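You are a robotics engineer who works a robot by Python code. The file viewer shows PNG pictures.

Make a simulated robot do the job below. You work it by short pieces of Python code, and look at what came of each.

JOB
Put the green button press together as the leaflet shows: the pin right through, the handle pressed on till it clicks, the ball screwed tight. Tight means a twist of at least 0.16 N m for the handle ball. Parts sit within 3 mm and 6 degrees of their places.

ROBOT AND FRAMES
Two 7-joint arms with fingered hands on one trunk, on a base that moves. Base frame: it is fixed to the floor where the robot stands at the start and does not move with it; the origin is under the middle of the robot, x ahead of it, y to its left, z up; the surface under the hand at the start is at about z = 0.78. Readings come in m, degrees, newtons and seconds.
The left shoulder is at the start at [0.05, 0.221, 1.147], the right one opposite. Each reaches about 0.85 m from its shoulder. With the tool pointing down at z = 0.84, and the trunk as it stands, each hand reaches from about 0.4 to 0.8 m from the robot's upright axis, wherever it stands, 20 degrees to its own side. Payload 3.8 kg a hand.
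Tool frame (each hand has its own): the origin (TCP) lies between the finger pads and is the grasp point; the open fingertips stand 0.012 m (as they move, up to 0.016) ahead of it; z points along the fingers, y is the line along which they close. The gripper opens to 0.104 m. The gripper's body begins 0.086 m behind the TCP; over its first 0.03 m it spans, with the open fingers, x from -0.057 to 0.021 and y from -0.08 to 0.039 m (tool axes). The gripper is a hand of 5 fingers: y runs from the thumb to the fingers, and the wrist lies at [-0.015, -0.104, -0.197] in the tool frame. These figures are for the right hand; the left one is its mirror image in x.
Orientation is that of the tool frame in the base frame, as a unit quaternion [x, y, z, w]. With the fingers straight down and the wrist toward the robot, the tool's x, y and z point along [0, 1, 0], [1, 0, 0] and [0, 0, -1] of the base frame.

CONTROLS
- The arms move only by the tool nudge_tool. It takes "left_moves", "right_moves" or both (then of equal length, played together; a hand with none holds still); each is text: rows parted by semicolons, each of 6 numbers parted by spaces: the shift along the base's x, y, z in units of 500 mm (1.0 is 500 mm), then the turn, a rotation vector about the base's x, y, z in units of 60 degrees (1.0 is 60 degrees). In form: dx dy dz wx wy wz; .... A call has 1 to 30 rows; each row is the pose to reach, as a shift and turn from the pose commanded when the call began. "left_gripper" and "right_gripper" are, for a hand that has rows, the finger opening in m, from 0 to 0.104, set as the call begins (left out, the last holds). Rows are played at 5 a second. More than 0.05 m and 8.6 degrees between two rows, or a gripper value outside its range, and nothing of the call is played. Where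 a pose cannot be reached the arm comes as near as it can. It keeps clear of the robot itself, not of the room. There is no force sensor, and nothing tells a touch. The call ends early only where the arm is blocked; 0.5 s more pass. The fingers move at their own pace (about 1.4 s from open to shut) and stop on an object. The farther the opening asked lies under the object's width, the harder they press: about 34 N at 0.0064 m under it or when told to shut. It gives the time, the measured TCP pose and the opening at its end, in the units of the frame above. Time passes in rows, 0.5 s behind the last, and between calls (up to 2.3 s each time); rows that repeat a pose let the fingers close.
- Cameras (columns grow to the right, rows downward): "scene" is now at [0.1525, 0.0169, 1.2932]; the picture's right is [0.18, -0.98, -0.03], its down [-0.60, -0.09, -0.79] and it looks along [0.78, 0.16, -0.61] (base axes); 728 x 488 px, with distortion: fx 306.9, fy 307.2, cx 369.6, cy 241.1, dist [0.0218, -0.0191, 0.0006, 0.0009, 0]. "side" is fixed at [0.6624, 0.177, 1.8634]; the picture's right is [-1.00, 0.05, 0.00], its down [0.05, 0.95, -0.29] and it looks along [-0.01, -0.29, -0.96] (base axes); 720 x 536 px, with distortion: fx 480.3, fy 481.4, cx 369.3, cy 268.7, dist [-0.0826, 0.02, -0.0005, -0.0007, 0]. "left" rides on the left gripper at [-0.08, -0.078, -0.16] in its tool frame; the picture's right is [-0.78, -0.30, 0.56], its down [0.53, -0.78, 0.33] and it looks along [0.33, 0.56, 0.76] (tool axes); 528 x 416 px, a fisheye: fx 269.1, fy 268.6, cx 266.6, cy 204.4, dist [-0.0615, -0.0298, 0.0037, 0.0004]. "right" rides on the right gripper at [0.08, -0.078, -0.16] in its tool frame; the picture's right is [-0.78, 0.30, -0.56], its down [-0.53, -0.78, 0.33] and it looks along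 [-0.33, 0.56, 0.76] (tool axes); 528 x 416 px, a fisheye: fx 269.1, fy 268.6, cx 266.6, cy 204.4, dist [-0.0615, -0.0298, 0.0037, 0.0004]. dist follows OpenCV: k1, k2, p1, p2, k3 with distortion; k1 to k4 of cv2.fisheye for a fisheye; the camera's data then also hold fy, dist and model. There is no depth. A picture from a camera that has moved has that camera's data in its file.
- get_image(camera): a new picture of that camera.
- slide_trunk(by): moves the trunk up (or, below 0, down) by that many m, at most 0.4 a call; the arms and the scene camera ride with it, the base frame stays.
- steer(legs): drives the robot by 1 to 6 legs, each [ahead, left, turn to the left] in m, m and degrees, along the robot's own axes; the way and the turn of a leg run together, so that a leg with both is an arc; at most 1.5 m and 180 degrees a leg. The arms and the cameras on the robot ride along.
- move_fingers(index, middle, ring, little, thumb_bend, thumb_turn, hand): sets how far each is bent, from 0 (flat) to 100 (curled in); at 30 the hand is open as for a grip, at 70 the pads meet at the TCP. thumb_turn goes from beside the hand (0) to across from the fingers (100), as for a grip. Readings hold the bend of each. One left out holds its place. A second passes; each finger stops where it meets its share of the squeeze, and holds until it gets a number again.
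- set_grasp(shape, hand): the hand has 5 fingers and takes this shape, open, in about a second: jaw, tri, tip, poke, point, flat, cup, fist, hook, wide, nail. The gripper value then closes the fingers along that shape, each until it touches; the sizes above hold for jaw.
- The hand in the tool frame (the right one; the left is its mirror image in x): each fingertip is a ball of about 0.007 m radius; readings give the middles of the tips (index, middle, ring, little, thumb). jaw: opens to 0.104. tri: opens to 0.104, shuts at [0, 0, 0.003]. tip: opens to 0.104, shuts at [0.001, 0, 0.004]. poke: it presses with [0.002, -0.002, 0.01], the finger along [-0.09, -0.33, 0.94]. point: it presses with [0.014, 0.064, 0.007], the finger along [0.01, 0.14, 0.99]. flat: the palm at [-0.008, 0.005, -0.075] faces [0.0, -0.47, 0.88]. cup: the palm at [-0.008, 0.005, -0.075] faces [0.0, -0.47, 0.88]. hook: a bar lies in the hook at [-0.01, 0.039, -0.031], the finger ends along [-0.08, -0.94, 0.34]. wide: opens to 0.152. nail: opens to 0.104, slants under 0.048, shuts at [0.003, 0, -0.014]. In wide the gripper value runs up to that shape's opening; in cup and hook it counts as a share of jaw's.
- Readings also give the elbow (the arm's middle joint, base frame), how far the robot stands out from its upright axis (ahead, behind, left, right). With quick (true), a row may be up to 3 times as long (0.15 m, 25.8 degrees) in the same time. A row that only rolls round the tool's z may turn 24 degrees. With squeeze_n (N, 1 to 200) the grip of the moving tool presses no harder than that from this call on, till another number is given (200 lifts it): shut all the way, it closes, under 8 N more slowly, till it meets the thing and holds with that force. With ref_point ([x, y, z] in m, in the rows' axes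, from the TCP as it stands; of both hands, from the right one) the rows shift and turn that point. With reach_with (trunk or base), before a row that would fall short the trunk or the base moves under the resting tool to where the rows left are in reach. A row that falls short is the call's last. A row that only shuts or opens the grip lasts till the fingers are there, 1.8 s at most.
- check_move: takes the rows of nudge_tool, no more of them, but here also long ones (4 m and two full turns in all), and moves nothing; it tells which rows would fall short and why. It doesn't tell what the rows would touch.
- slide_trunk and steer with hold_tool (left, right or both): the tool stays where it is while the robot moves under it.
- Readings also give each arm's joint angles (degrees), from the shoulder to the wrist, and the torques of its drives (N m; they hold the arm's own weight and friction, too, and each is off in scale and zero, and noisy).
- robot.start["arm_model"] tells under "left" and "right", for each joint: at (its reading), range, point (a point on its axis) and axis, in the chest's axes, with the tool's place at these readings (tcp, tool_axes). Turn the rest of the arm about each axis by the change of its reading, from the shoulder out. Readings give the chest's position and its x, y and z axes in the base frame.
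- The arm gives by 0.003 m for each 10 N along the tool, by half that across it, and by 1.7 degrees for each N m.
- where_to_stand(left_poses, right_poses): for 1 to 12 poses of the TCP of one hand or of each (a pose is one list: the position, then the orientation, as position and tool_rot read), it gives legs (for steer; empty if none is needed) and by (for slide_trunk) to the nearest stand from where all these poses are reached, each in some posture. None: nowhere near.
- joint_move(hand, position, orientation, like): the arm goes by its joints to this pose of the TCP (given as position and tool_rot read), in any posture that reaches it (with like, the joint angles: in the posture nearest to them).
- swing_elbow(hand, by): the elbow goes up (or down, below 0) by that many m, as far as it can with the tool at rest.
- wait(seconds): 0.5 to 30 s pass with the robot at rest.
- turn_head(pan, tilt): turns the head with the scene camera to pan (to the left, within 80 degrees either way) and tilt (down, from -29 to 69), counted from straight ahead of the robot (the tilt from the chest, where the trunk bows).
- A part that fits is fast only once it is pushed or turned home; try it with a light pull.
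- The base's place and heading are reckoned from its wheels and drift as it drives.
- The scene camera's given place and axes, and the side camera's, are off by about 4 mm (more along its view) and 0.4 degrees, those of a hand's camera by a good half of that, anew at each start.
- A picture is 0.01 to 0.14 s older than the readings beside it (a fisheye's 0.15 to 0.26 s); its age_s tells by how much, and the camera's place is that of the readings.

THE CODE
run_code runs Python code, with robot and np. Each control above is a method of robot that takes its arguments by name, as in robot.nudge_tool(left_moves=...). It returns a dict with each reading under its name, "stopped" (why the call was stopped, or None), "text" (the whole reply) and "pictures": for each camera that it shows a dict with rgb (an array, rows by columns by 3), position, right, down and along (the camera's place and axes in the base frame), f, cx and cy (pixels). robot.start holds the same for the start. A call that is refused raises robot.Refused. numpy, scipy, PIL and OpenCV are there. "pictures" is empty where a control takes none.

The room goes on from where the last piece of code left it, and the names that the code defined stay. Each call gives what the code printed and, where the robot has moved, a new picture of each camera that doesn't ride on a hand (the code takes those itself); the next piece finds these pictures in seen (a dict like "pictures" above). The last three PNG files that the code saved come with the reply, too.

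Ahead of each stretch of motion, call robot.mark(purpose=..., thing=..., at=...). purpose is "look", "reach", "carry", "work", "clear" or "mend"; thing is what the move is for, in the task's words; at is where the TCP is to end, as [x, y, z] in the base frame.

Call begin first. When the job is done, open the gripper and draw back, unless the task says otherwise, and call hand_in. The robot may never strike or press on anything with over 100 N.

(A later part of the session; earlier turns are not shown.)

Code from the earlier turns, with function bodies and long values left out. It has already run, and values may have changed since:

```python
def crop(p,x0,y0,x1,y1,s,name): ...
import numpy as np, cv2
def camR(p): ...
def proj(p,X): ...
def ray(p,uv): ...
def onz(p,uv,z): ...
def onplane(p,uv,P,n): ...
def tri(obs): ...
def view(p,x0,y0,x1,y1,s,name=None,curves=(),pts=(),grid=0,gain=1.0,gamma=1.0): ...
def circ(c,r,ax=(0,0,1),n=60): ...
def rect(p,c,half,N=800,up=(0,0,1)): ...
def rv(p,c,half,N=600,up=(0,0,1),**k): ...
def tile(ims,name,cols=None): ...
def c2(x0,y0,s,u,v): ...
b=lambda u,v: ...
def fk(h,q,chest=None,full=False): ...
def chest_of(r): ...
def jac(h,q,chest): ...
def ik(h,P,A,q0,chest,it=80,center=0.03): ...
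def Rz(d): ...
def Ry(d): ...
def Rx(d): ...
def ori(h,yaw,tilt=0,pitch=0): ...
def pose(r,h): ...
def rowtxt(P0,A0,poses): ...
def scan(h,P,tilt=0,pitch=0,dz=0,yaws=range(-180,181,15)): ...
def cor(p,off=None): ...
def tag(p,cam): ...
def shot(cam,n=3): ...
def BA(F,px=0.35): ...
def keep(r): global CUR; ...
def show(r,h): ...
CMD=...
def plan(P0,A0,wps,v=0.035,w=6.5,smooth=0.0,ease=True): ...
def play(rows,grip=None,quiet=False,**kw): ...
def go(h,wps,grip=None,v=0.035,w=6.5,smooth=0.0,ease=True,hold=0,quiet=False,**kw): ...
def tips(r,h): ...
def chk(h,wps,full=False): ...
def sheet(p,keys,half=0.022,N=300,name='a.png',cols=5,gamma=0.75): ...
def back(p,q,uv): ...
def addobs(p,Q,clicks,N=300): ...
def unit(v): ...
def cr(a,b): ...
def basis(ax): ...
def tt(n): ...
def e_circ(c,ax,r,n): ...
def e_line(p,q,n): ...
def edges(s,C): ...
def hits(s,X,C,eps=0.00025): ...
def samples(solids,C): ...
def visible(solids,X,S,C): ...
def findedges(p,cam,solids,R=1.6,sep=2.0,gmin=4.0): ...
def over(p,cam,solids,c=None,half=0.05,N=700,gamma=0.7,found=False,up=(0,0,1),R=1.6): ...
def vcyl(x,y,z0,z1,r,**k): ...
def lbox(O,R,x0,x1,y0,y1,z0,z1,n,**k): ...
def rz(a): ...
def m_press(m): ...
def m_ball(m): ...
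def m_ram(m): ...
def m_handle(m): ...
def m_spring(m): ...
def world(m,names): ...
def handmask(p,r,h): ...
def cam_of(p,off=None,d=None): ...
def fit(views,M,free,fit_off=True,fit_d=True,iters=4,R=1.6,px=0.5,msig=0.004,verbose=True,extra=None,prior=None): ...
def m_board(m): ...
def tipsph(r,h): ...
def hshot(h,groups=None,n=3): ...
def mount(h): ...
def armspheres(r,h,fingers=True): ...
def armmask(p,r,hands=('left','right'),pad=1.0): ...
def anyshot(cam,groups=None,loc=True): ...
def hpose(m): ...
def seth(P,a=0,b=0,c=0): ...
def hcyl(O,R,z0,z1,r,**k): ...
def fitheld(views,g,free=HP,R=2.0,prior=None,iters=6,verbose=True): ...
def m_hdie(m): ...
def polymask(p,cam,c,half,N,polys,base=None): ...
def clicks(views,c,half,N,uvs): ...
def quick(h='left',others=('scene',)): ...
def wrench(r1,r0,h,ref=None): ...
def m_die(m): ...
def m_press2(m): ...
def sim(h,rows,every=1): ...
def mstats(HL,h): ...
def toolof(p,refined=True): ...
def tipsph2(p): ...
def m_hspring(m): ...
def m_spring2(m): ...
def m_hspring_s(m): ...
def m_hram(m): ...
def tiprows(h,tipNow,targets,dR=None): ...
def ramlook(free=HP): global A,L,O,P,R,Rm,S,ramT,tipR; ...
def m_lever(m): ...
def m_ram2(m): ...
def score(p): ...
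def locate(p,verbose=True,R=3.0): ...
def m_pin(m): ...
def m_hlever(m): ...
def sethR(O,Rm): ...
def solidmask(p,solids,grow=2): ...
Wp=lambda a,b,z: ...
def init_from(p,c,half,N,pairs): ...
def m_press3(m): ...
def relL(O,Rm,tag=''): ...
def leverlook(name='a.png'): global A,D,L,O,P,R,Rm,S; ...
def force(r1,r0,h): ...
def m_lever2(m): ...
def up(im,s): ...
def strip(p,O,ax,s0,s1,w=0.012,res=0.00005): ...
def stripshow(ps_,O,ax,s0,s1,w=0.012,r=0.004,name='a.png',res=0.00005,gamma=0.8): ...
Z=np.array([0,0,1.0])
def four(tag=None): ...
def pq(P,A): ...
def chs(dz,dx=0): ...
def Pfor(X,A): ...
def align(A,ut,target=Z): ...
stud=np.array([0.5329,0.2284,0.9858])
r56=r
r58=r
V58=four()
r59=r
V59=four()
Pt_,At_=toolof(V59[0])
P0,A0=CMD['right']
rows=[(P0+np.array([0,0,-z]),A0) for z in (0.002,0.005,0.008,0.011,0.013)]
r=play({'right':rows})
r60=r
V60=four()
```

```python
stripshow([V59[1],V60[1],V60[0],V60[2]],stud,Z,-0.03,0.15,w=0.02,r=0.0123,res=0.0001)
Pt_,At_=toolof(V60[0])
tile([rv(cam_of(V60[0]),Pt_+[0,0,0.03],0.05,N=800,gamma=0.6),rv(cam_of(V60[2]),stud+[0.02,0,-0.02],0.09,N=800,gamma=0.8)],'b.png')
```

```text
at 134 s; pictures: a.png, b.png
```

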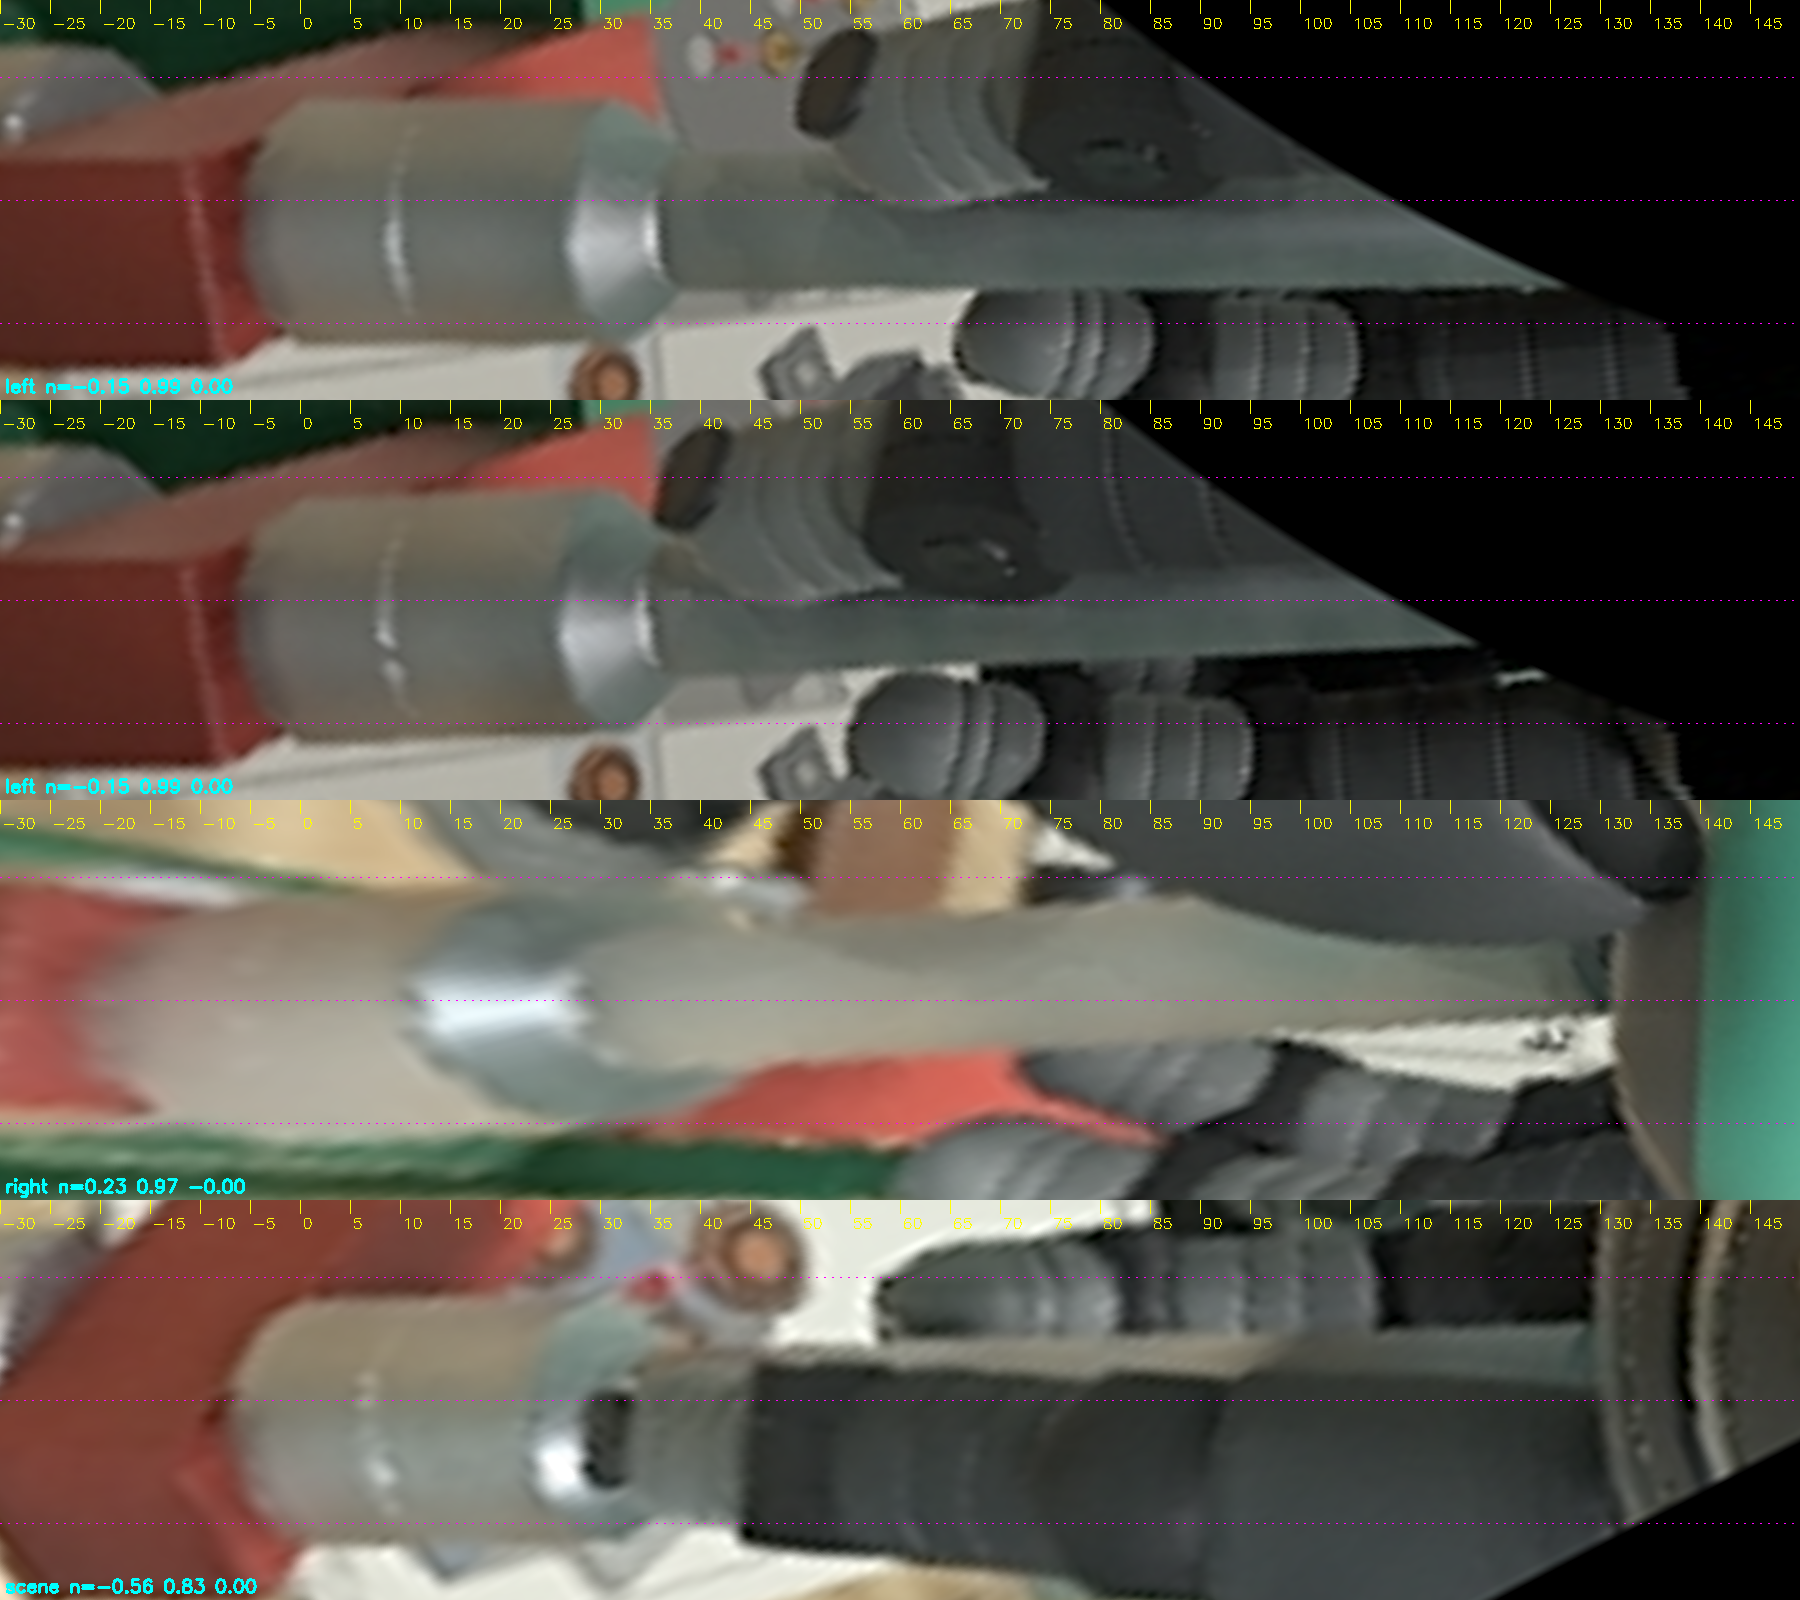

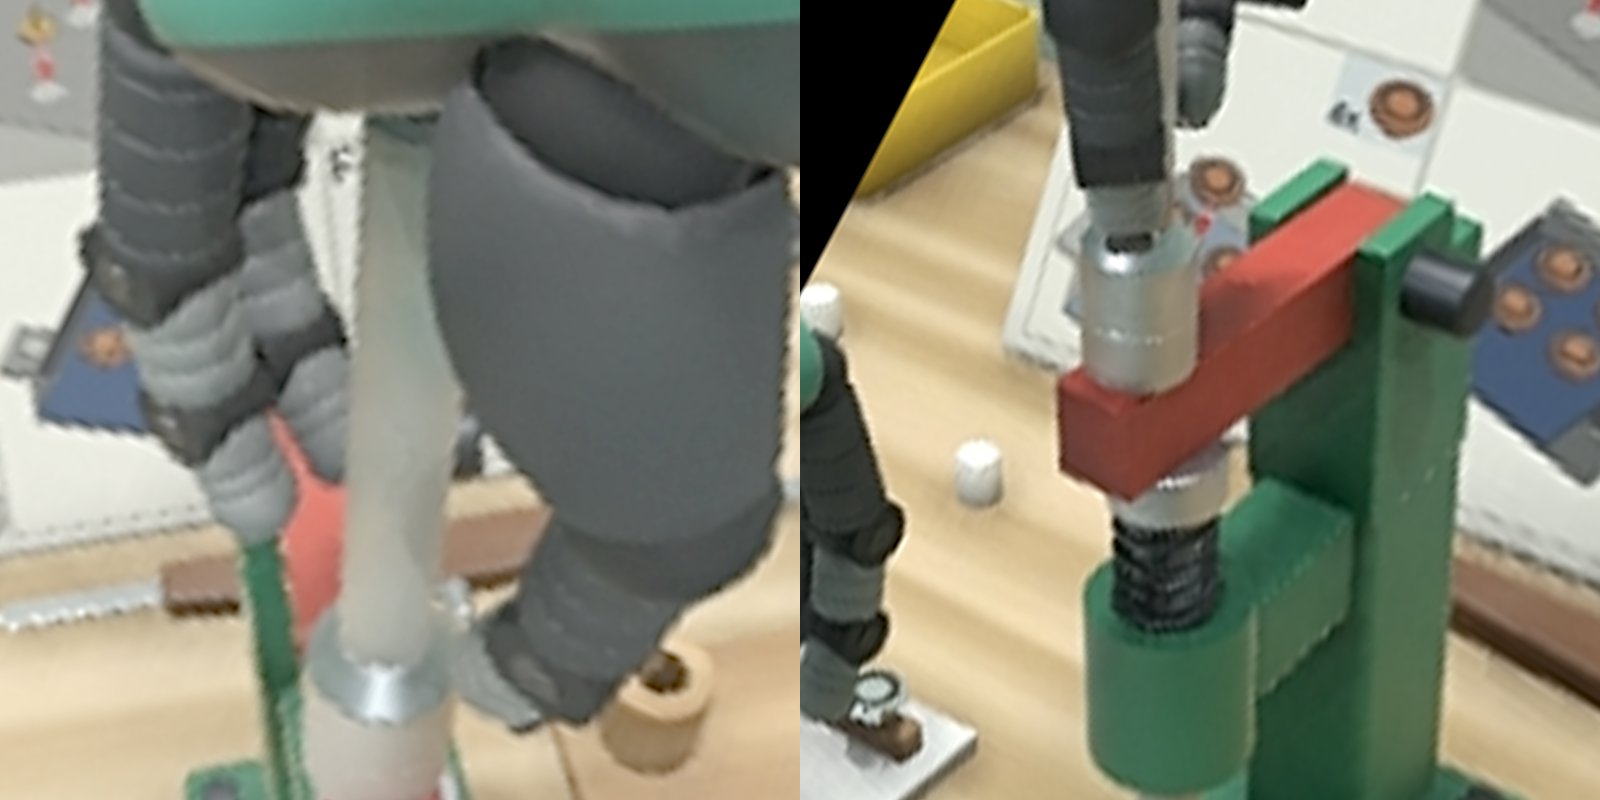

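```python
P0,A0=CMD['right']
Pgr=P0+np.array([0,0,0.02])
robot.mark(purpose='mend',thing='handle',at=list(map(float,Pgr)))
r=play({'right':[(P0+np.array([0,0,z]),A0) for z in (0.005,0.012,0.018,0.02)]}); r61=r
V61=four()
stripshow([V61[1],V61[0],V61[2]],stud,Z,-0.03,0.15,w=0.02,r=0.0123,res=0.0001)
```

```text
t 134.9 stopped None right P [0.5282 0.2268 1.0676] w 0.0297 bend [58.0, 59.0, 95.0, 96.0, 59.0, 100.0]
  q [114.6, -7.5, -90.8, 68.6, -106.5, 67.2, -124.4] tau [10.63, 3.34, 10.05, -2.56, -0.41, -0.26, 0.02] chest [0.01, 0.0006, 1.154]
  dev mm [0.761  1.0928 1.265 ] deg [ 0.0265 -0.0287 -0.1137]
  tips [[0.0087, 0.0221, 0.0039], [-0.0084, 0.0213, 0.0041], [-0.025, -0.0072, -0.0549], [-0.0363, -0.0085, -0.062], [0.0006, -0.0236, 0.003]]
[(264, 0.285)]

  d right [-0.27 -2.96  1.62] [ 0.056  0.11  -0.104]
  tool(img) [ 529.6409  227.4203 1065.2197]  -cmd [ 2.202   1.7131 -1.1154] [ 0.0698  0.0296 -0.0133]  read-cmd [0.761  1.0928 1.265 ]
[(442, 0.259)]

  d left [-1.57  0.78 -0.  ] [ 0.128 -0.056 -0.061]
[(619, 0.231)]

  d scene [-0.26  0.04  0.04] [ 0.05  -0.045 -0.003]
at 135 s; pictures: scene, side, a.png
```

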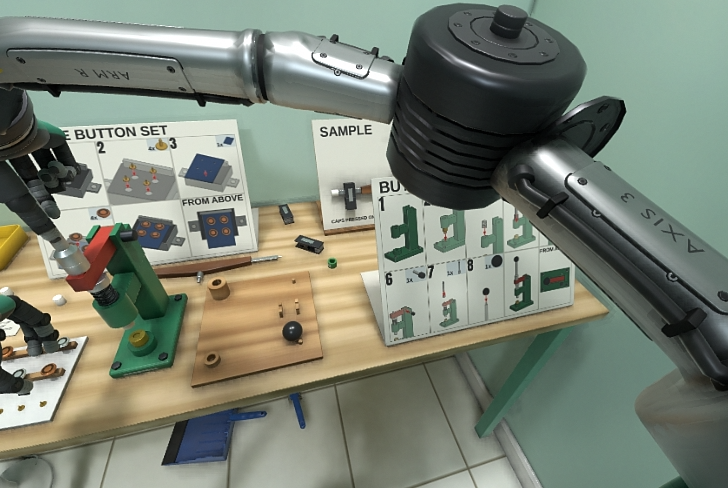

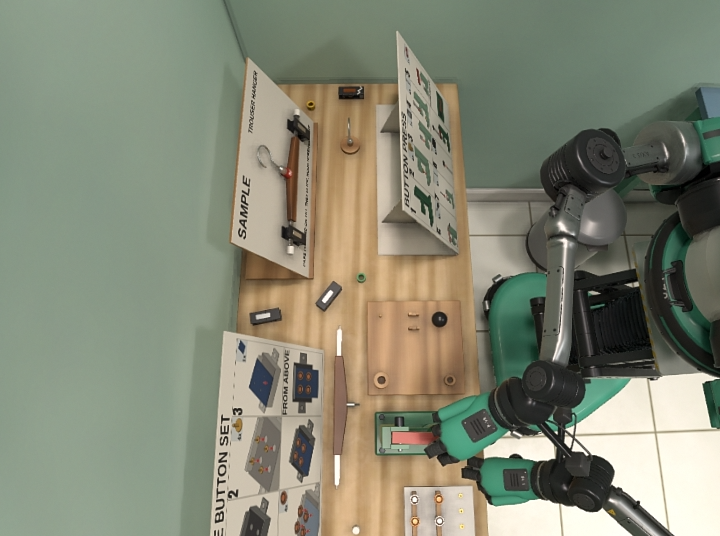

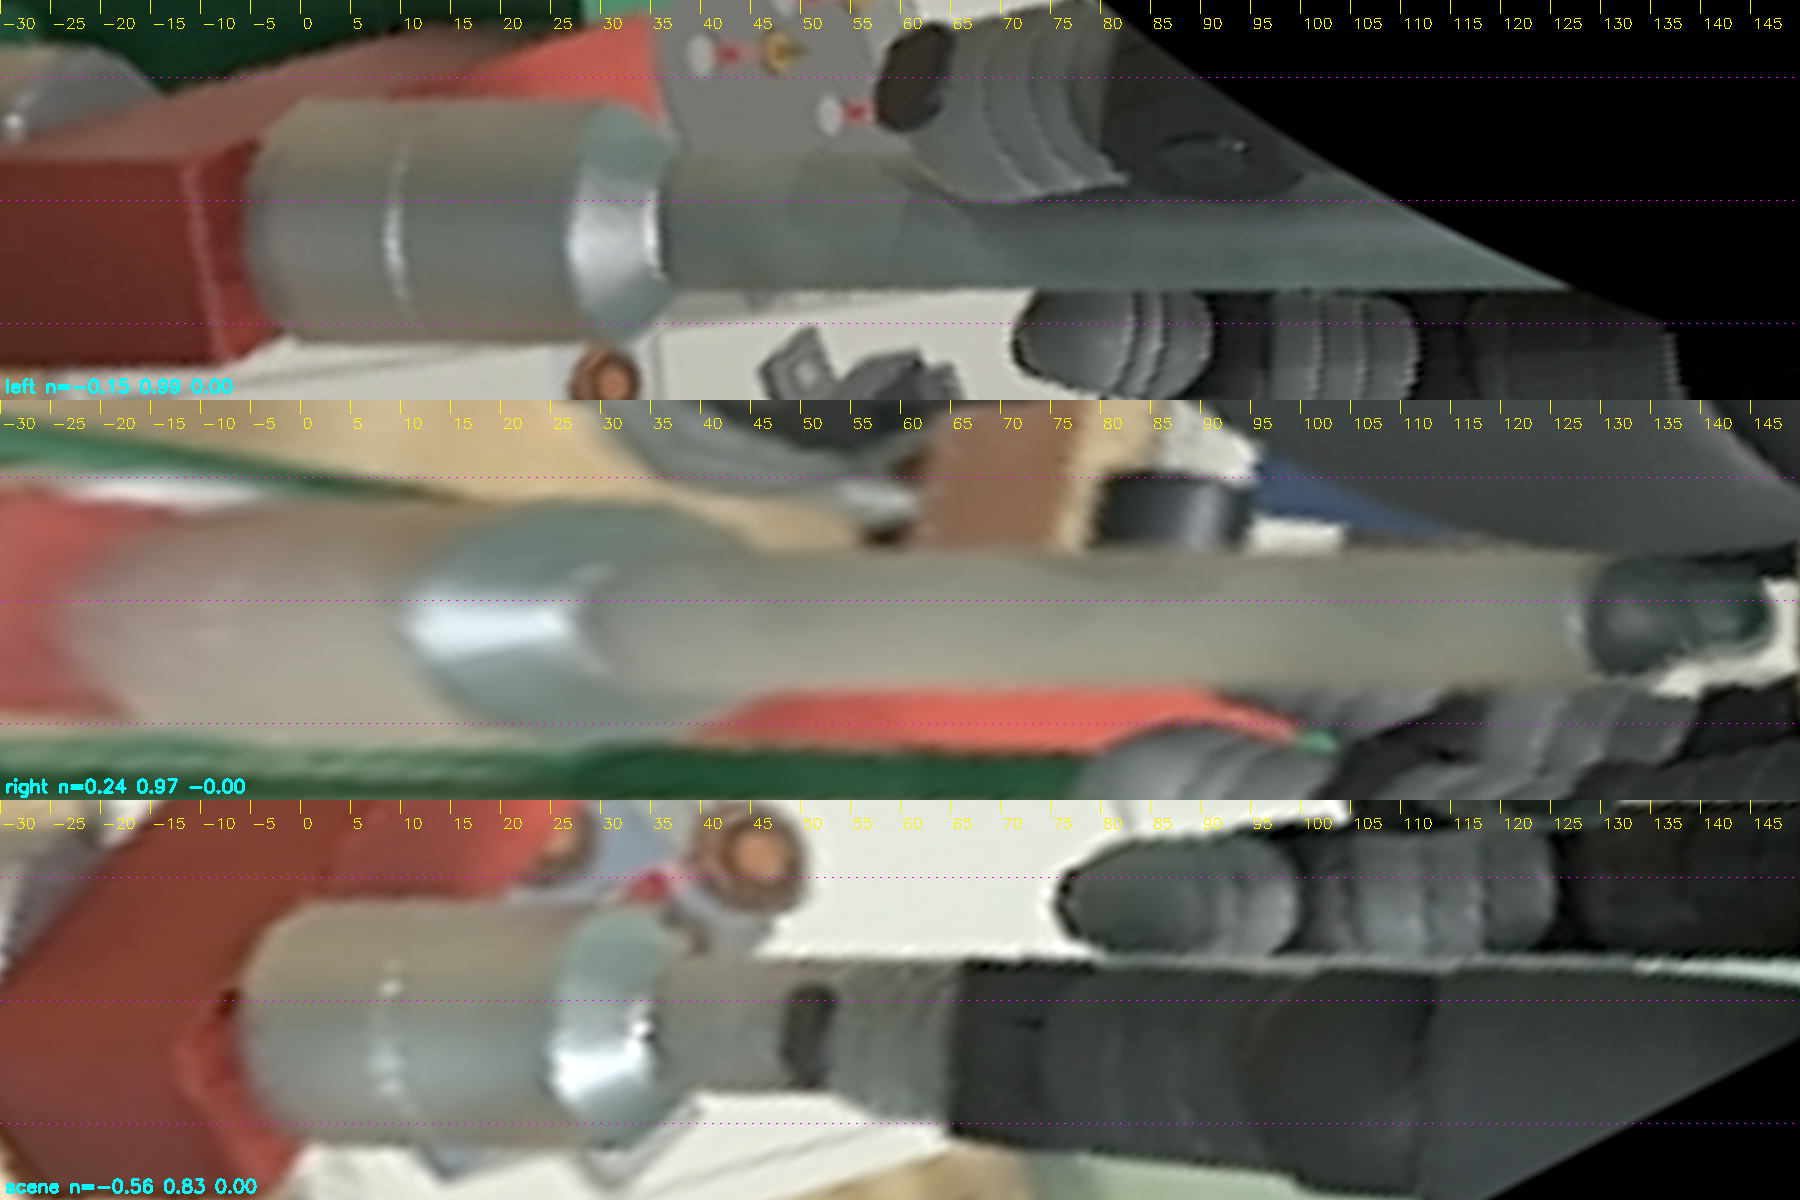

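```python
P0,A0=CMD['right']
robot.mark(purpose='work',thing='handle',at=list(map(float,P0+np.array([0,0,-0.003]))))
rows=[(P0,A0)]*4+[(P0+np.array([0,0,-z]),A0) for z in (0.003,0.007,0.011,0.014,0.016)]
r=play({'right':rows},{'right':0.0},squeeze_n=22); r62=r
print(force(r62,r59,'right'))
V62=four()
stripshow([V61[1],V62[1],V62[0],V62[2]],stud,Z,-0.03,0.15,w=0.02,r=0.0123,res=0.0001)
Pt_,At_=toolof(V62[0])
tile([rv(cam_of(V62[0]),Pt_+[0,0,0.02],0.05,N=800,gamma=0.6),rv(cam_of(V62[2]),stud+[0.02,0,0.0],0.11,N=800,gamma=0.8)],'b.png')
```

```text
t 138.6 stopped None right P [0.5265 0.2243 1.0625] w 0.0035 bend [62.0, 72.0, 100.0, 100.0, 69.0, 100.0]
  q [114.0, -7.1, -91.4, 69.6, -107.5, 66.2, -123.4] tau [4.78, 0.64, 2.8, -0.46, 0.31, -0.24, 0.01] chest [0.009, -0.0012, 1.1536]
  dev mm [-0.939  -1.4072 12.165 ] deg [ 0.3572 -0.3658 -0.1094]
  tips [[0.007, 0.0152, 0.0065], [-0.0086, 0.0019, -0.0006], [-0.0247, -0.0038, -0.0655], [-0.0375, -0.0053, -0.0714], [0.0002, -0.007, 0.002]]
[-2.0995 -3.8872 13.413 ]
[(249, 0.293)]

  d right [-0.37 -2.58  0.97] [-0.05   0.099 -0.084]
  tool(img) [ 530.0974  226.5745 1059.8222]  -cmd [2.6585 0.8673 9.4871] [ 0.5558 -0.3446  0.0288]  read-cmd [-0.939  -1.4072 12.165 ]
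[(469, 0.23)]

  d left [-0.82 -0.16 -0.75] [ 0.166 -0.109 -0.133]
[(654, 0.258)]

  d scene [-0.24 -0.04  0.17] [ 0.058 -0.01   0.013]
at 139 s; pictures: scene, side, a.png, b.png
```

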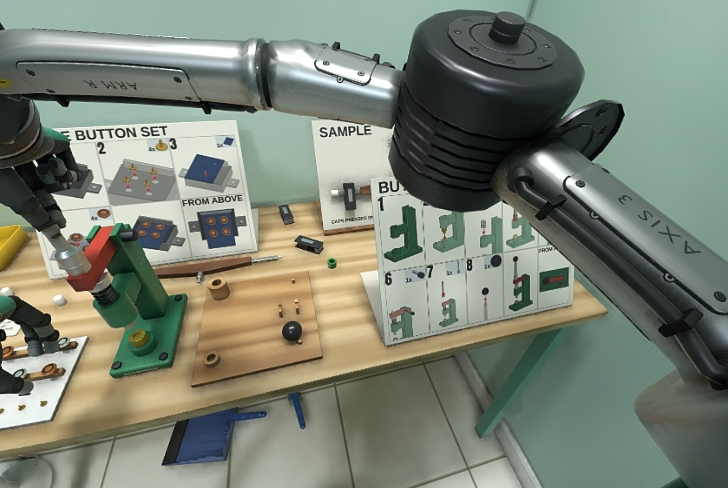

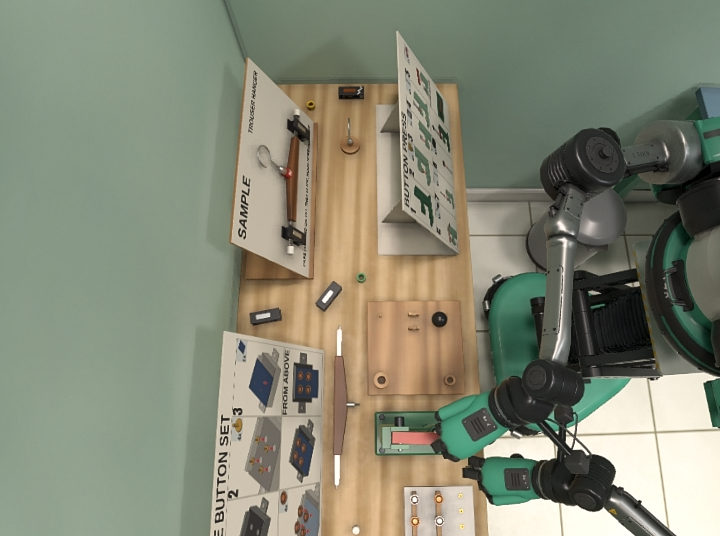

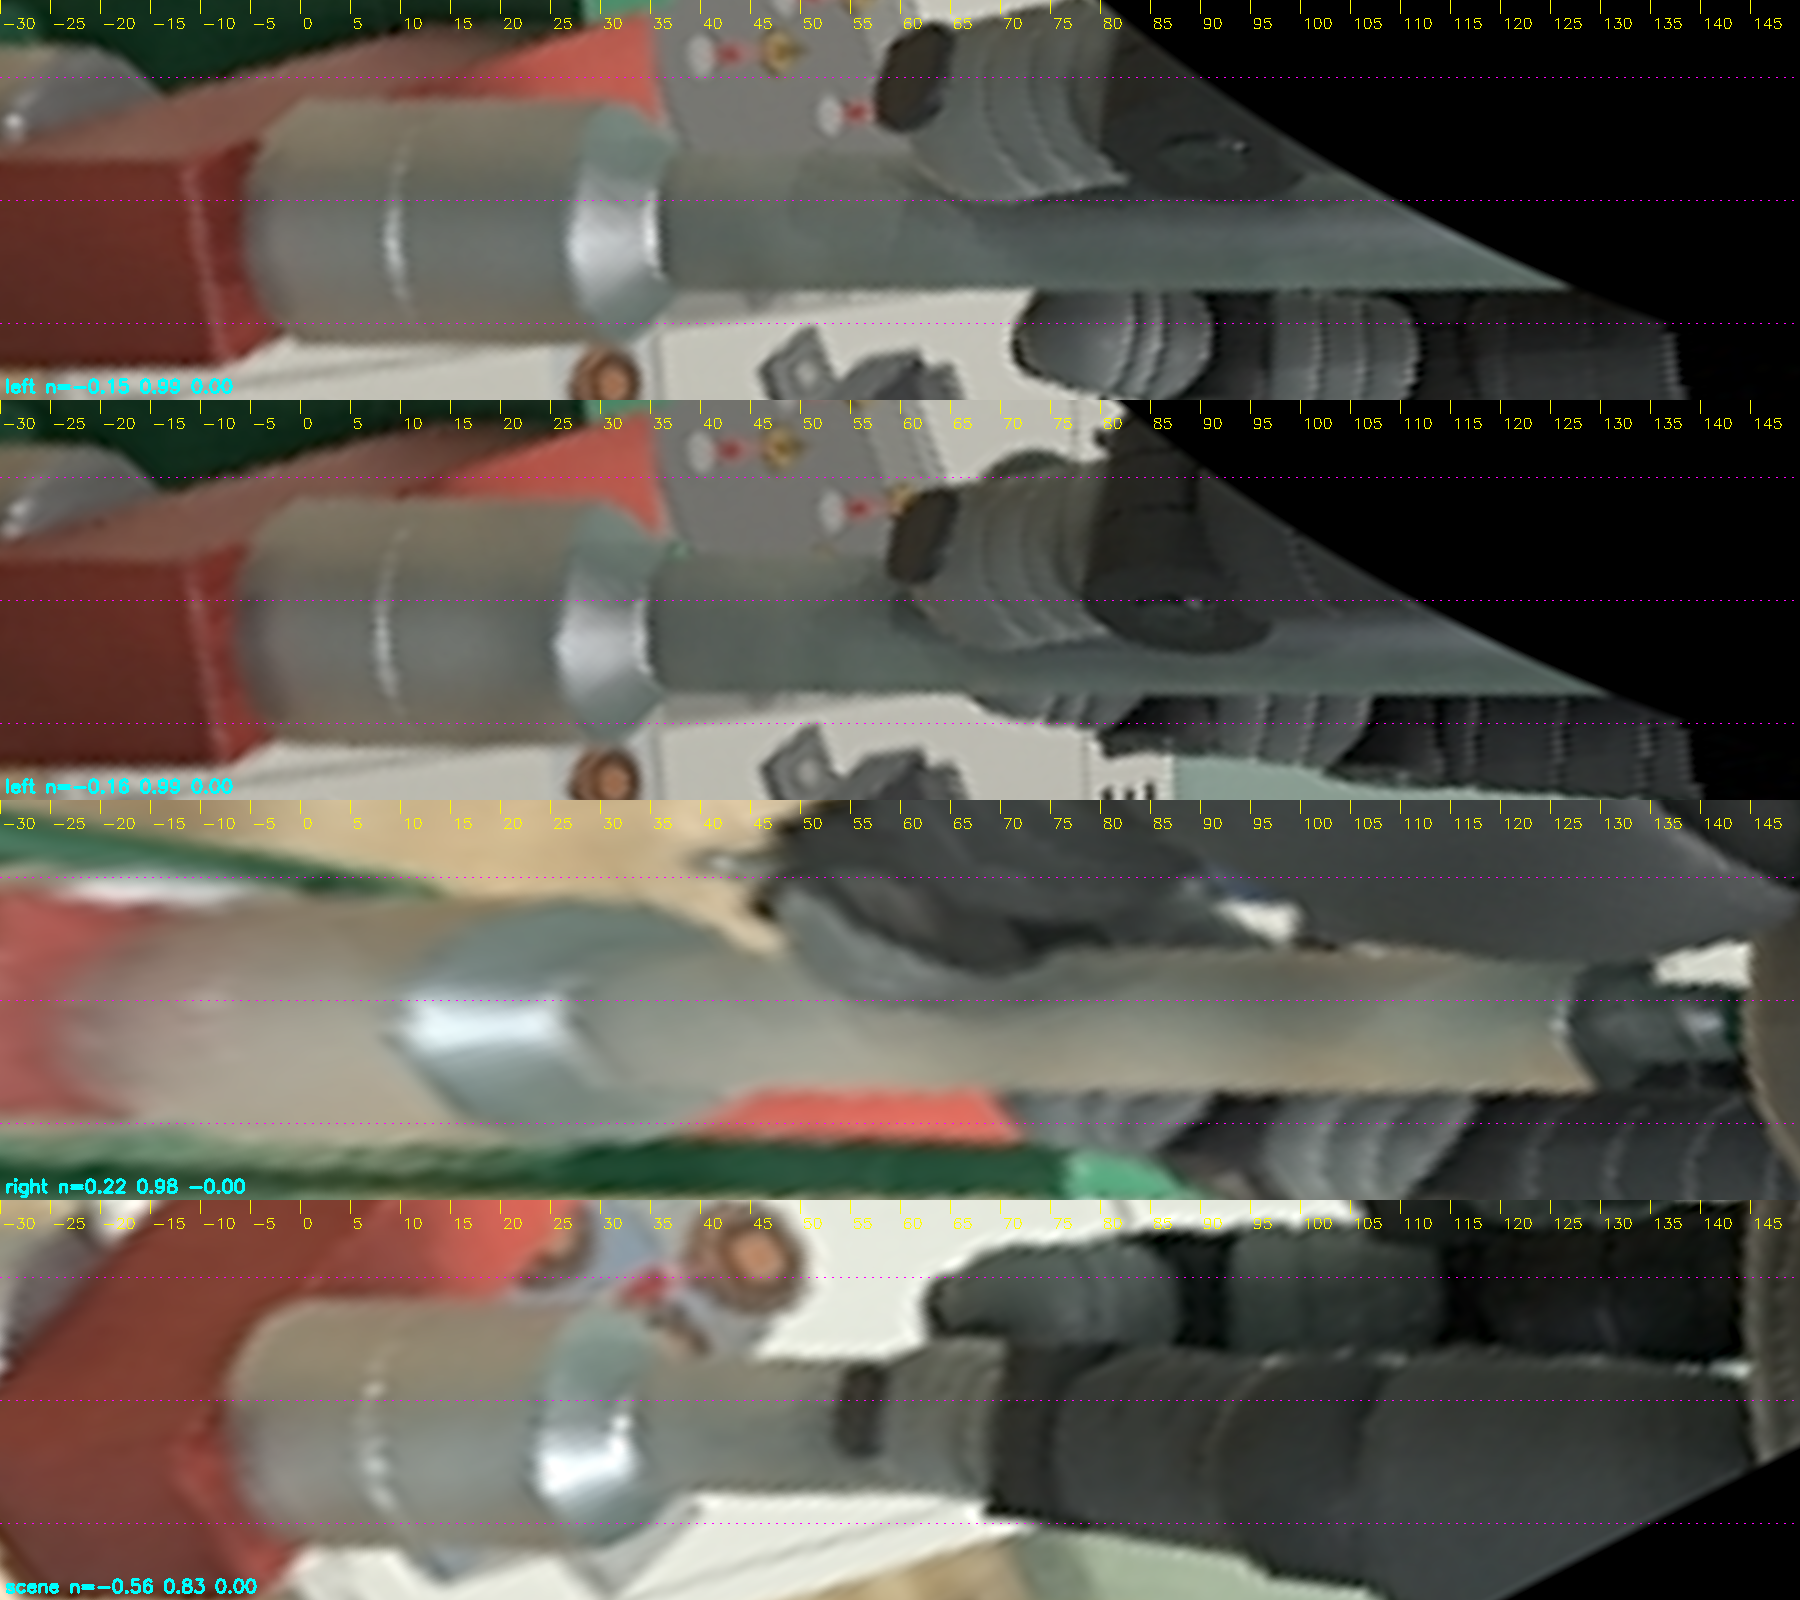

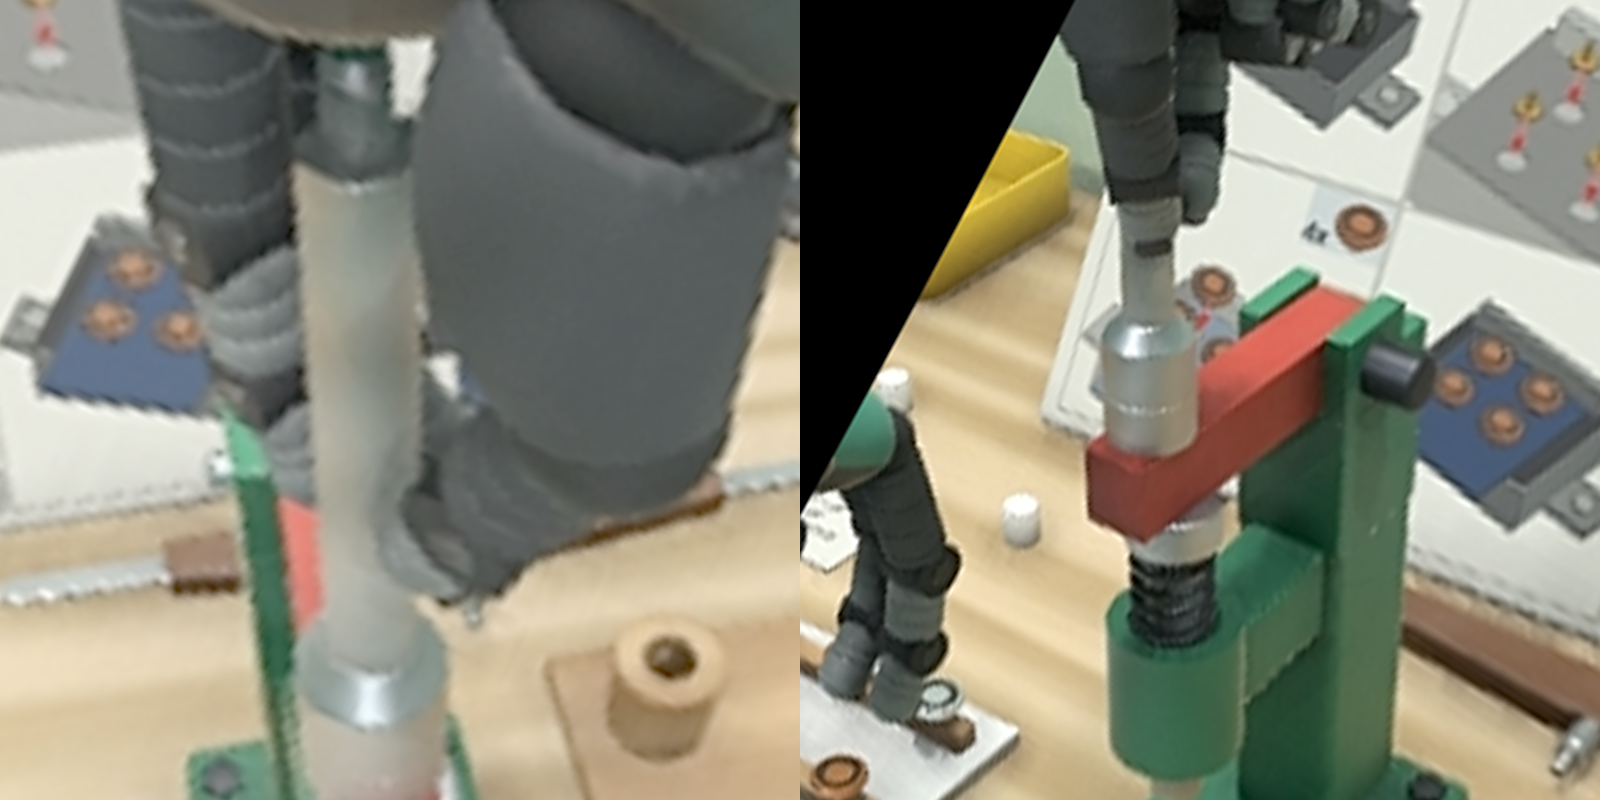

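```python
P0,A0=CMD['right']
rows=[(P0+np.array([0,0,-z]),A0) for z in (0.004,0.008,0.011)]
r=play({'right':rows}); r63=r
print(force(r63,r59,'right'))
V63=four()
stripshow([V61[1],V62[1],V63[1]],stud,Z,-0.035,0.055,w=0.0145,r=0.0123,res=0.00005)
Pt_,At_=toolof(V63[0])
tile([rv(cam_of(V63[0]),Pt_+[0,0,0.02],0.05,N=800,gamma=0.6),rv(cam_of(V63[2]),stud+[0.02,0,0.0],0.11,N=800,gamma=0.8)],'b.png')
```

```text
t 139.5 stopped None right P [0.5219 0.2255 1.0583] w 0.0035 bend [71.0, 73.0, 100.0, 100.0, 69.0, 100.0]
  q [113.7, -6.7, -91.9, 70.8, -108.4, 65.6, -122.1] tau [1.23, 2.11, -3.57, -2.49, 0.2, 0.76, -0.13] chest [0.006, -0.0026, 1.1537]
  dev mm [-5.539  -0.2072 18.965 ] deg [ 0.9348 -0.7308  0.158 ]
  tips [[0.0099, 0.0051, 0.0031], [-0.0112, 0.0003, 0.0004], [-0.0247, -0.0038, -0.0655], [-0.0375, -0.0053, -0.0714], [-0.0003, -0.0023, 0.0]]
[-8.484 -3.156 24.535]
[(299, 0.282)]

  d right [-0.64 -1.37  0.19] [ 0.031  0.129 -0.072]
  tool(img) [ 523.9525  226.2904 1056.5226]  -cmd [-3.4864  0.5832 17.1875] [ 0.9543 -0.7635  0.1077]  read-cmd [-5.539  -0.2072 18.965 ]
[(458, 0.214)]

  d left [-0.35  0.73 -0.61] [ 0.142 -0.026 -0.035]
[(654, 0.266)]

  d scene [-0.05 -0.06  0.14] [ 0.071 -0.016 -0.001]
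at 139 s; pictures: scene, side, a.png, b.png
```

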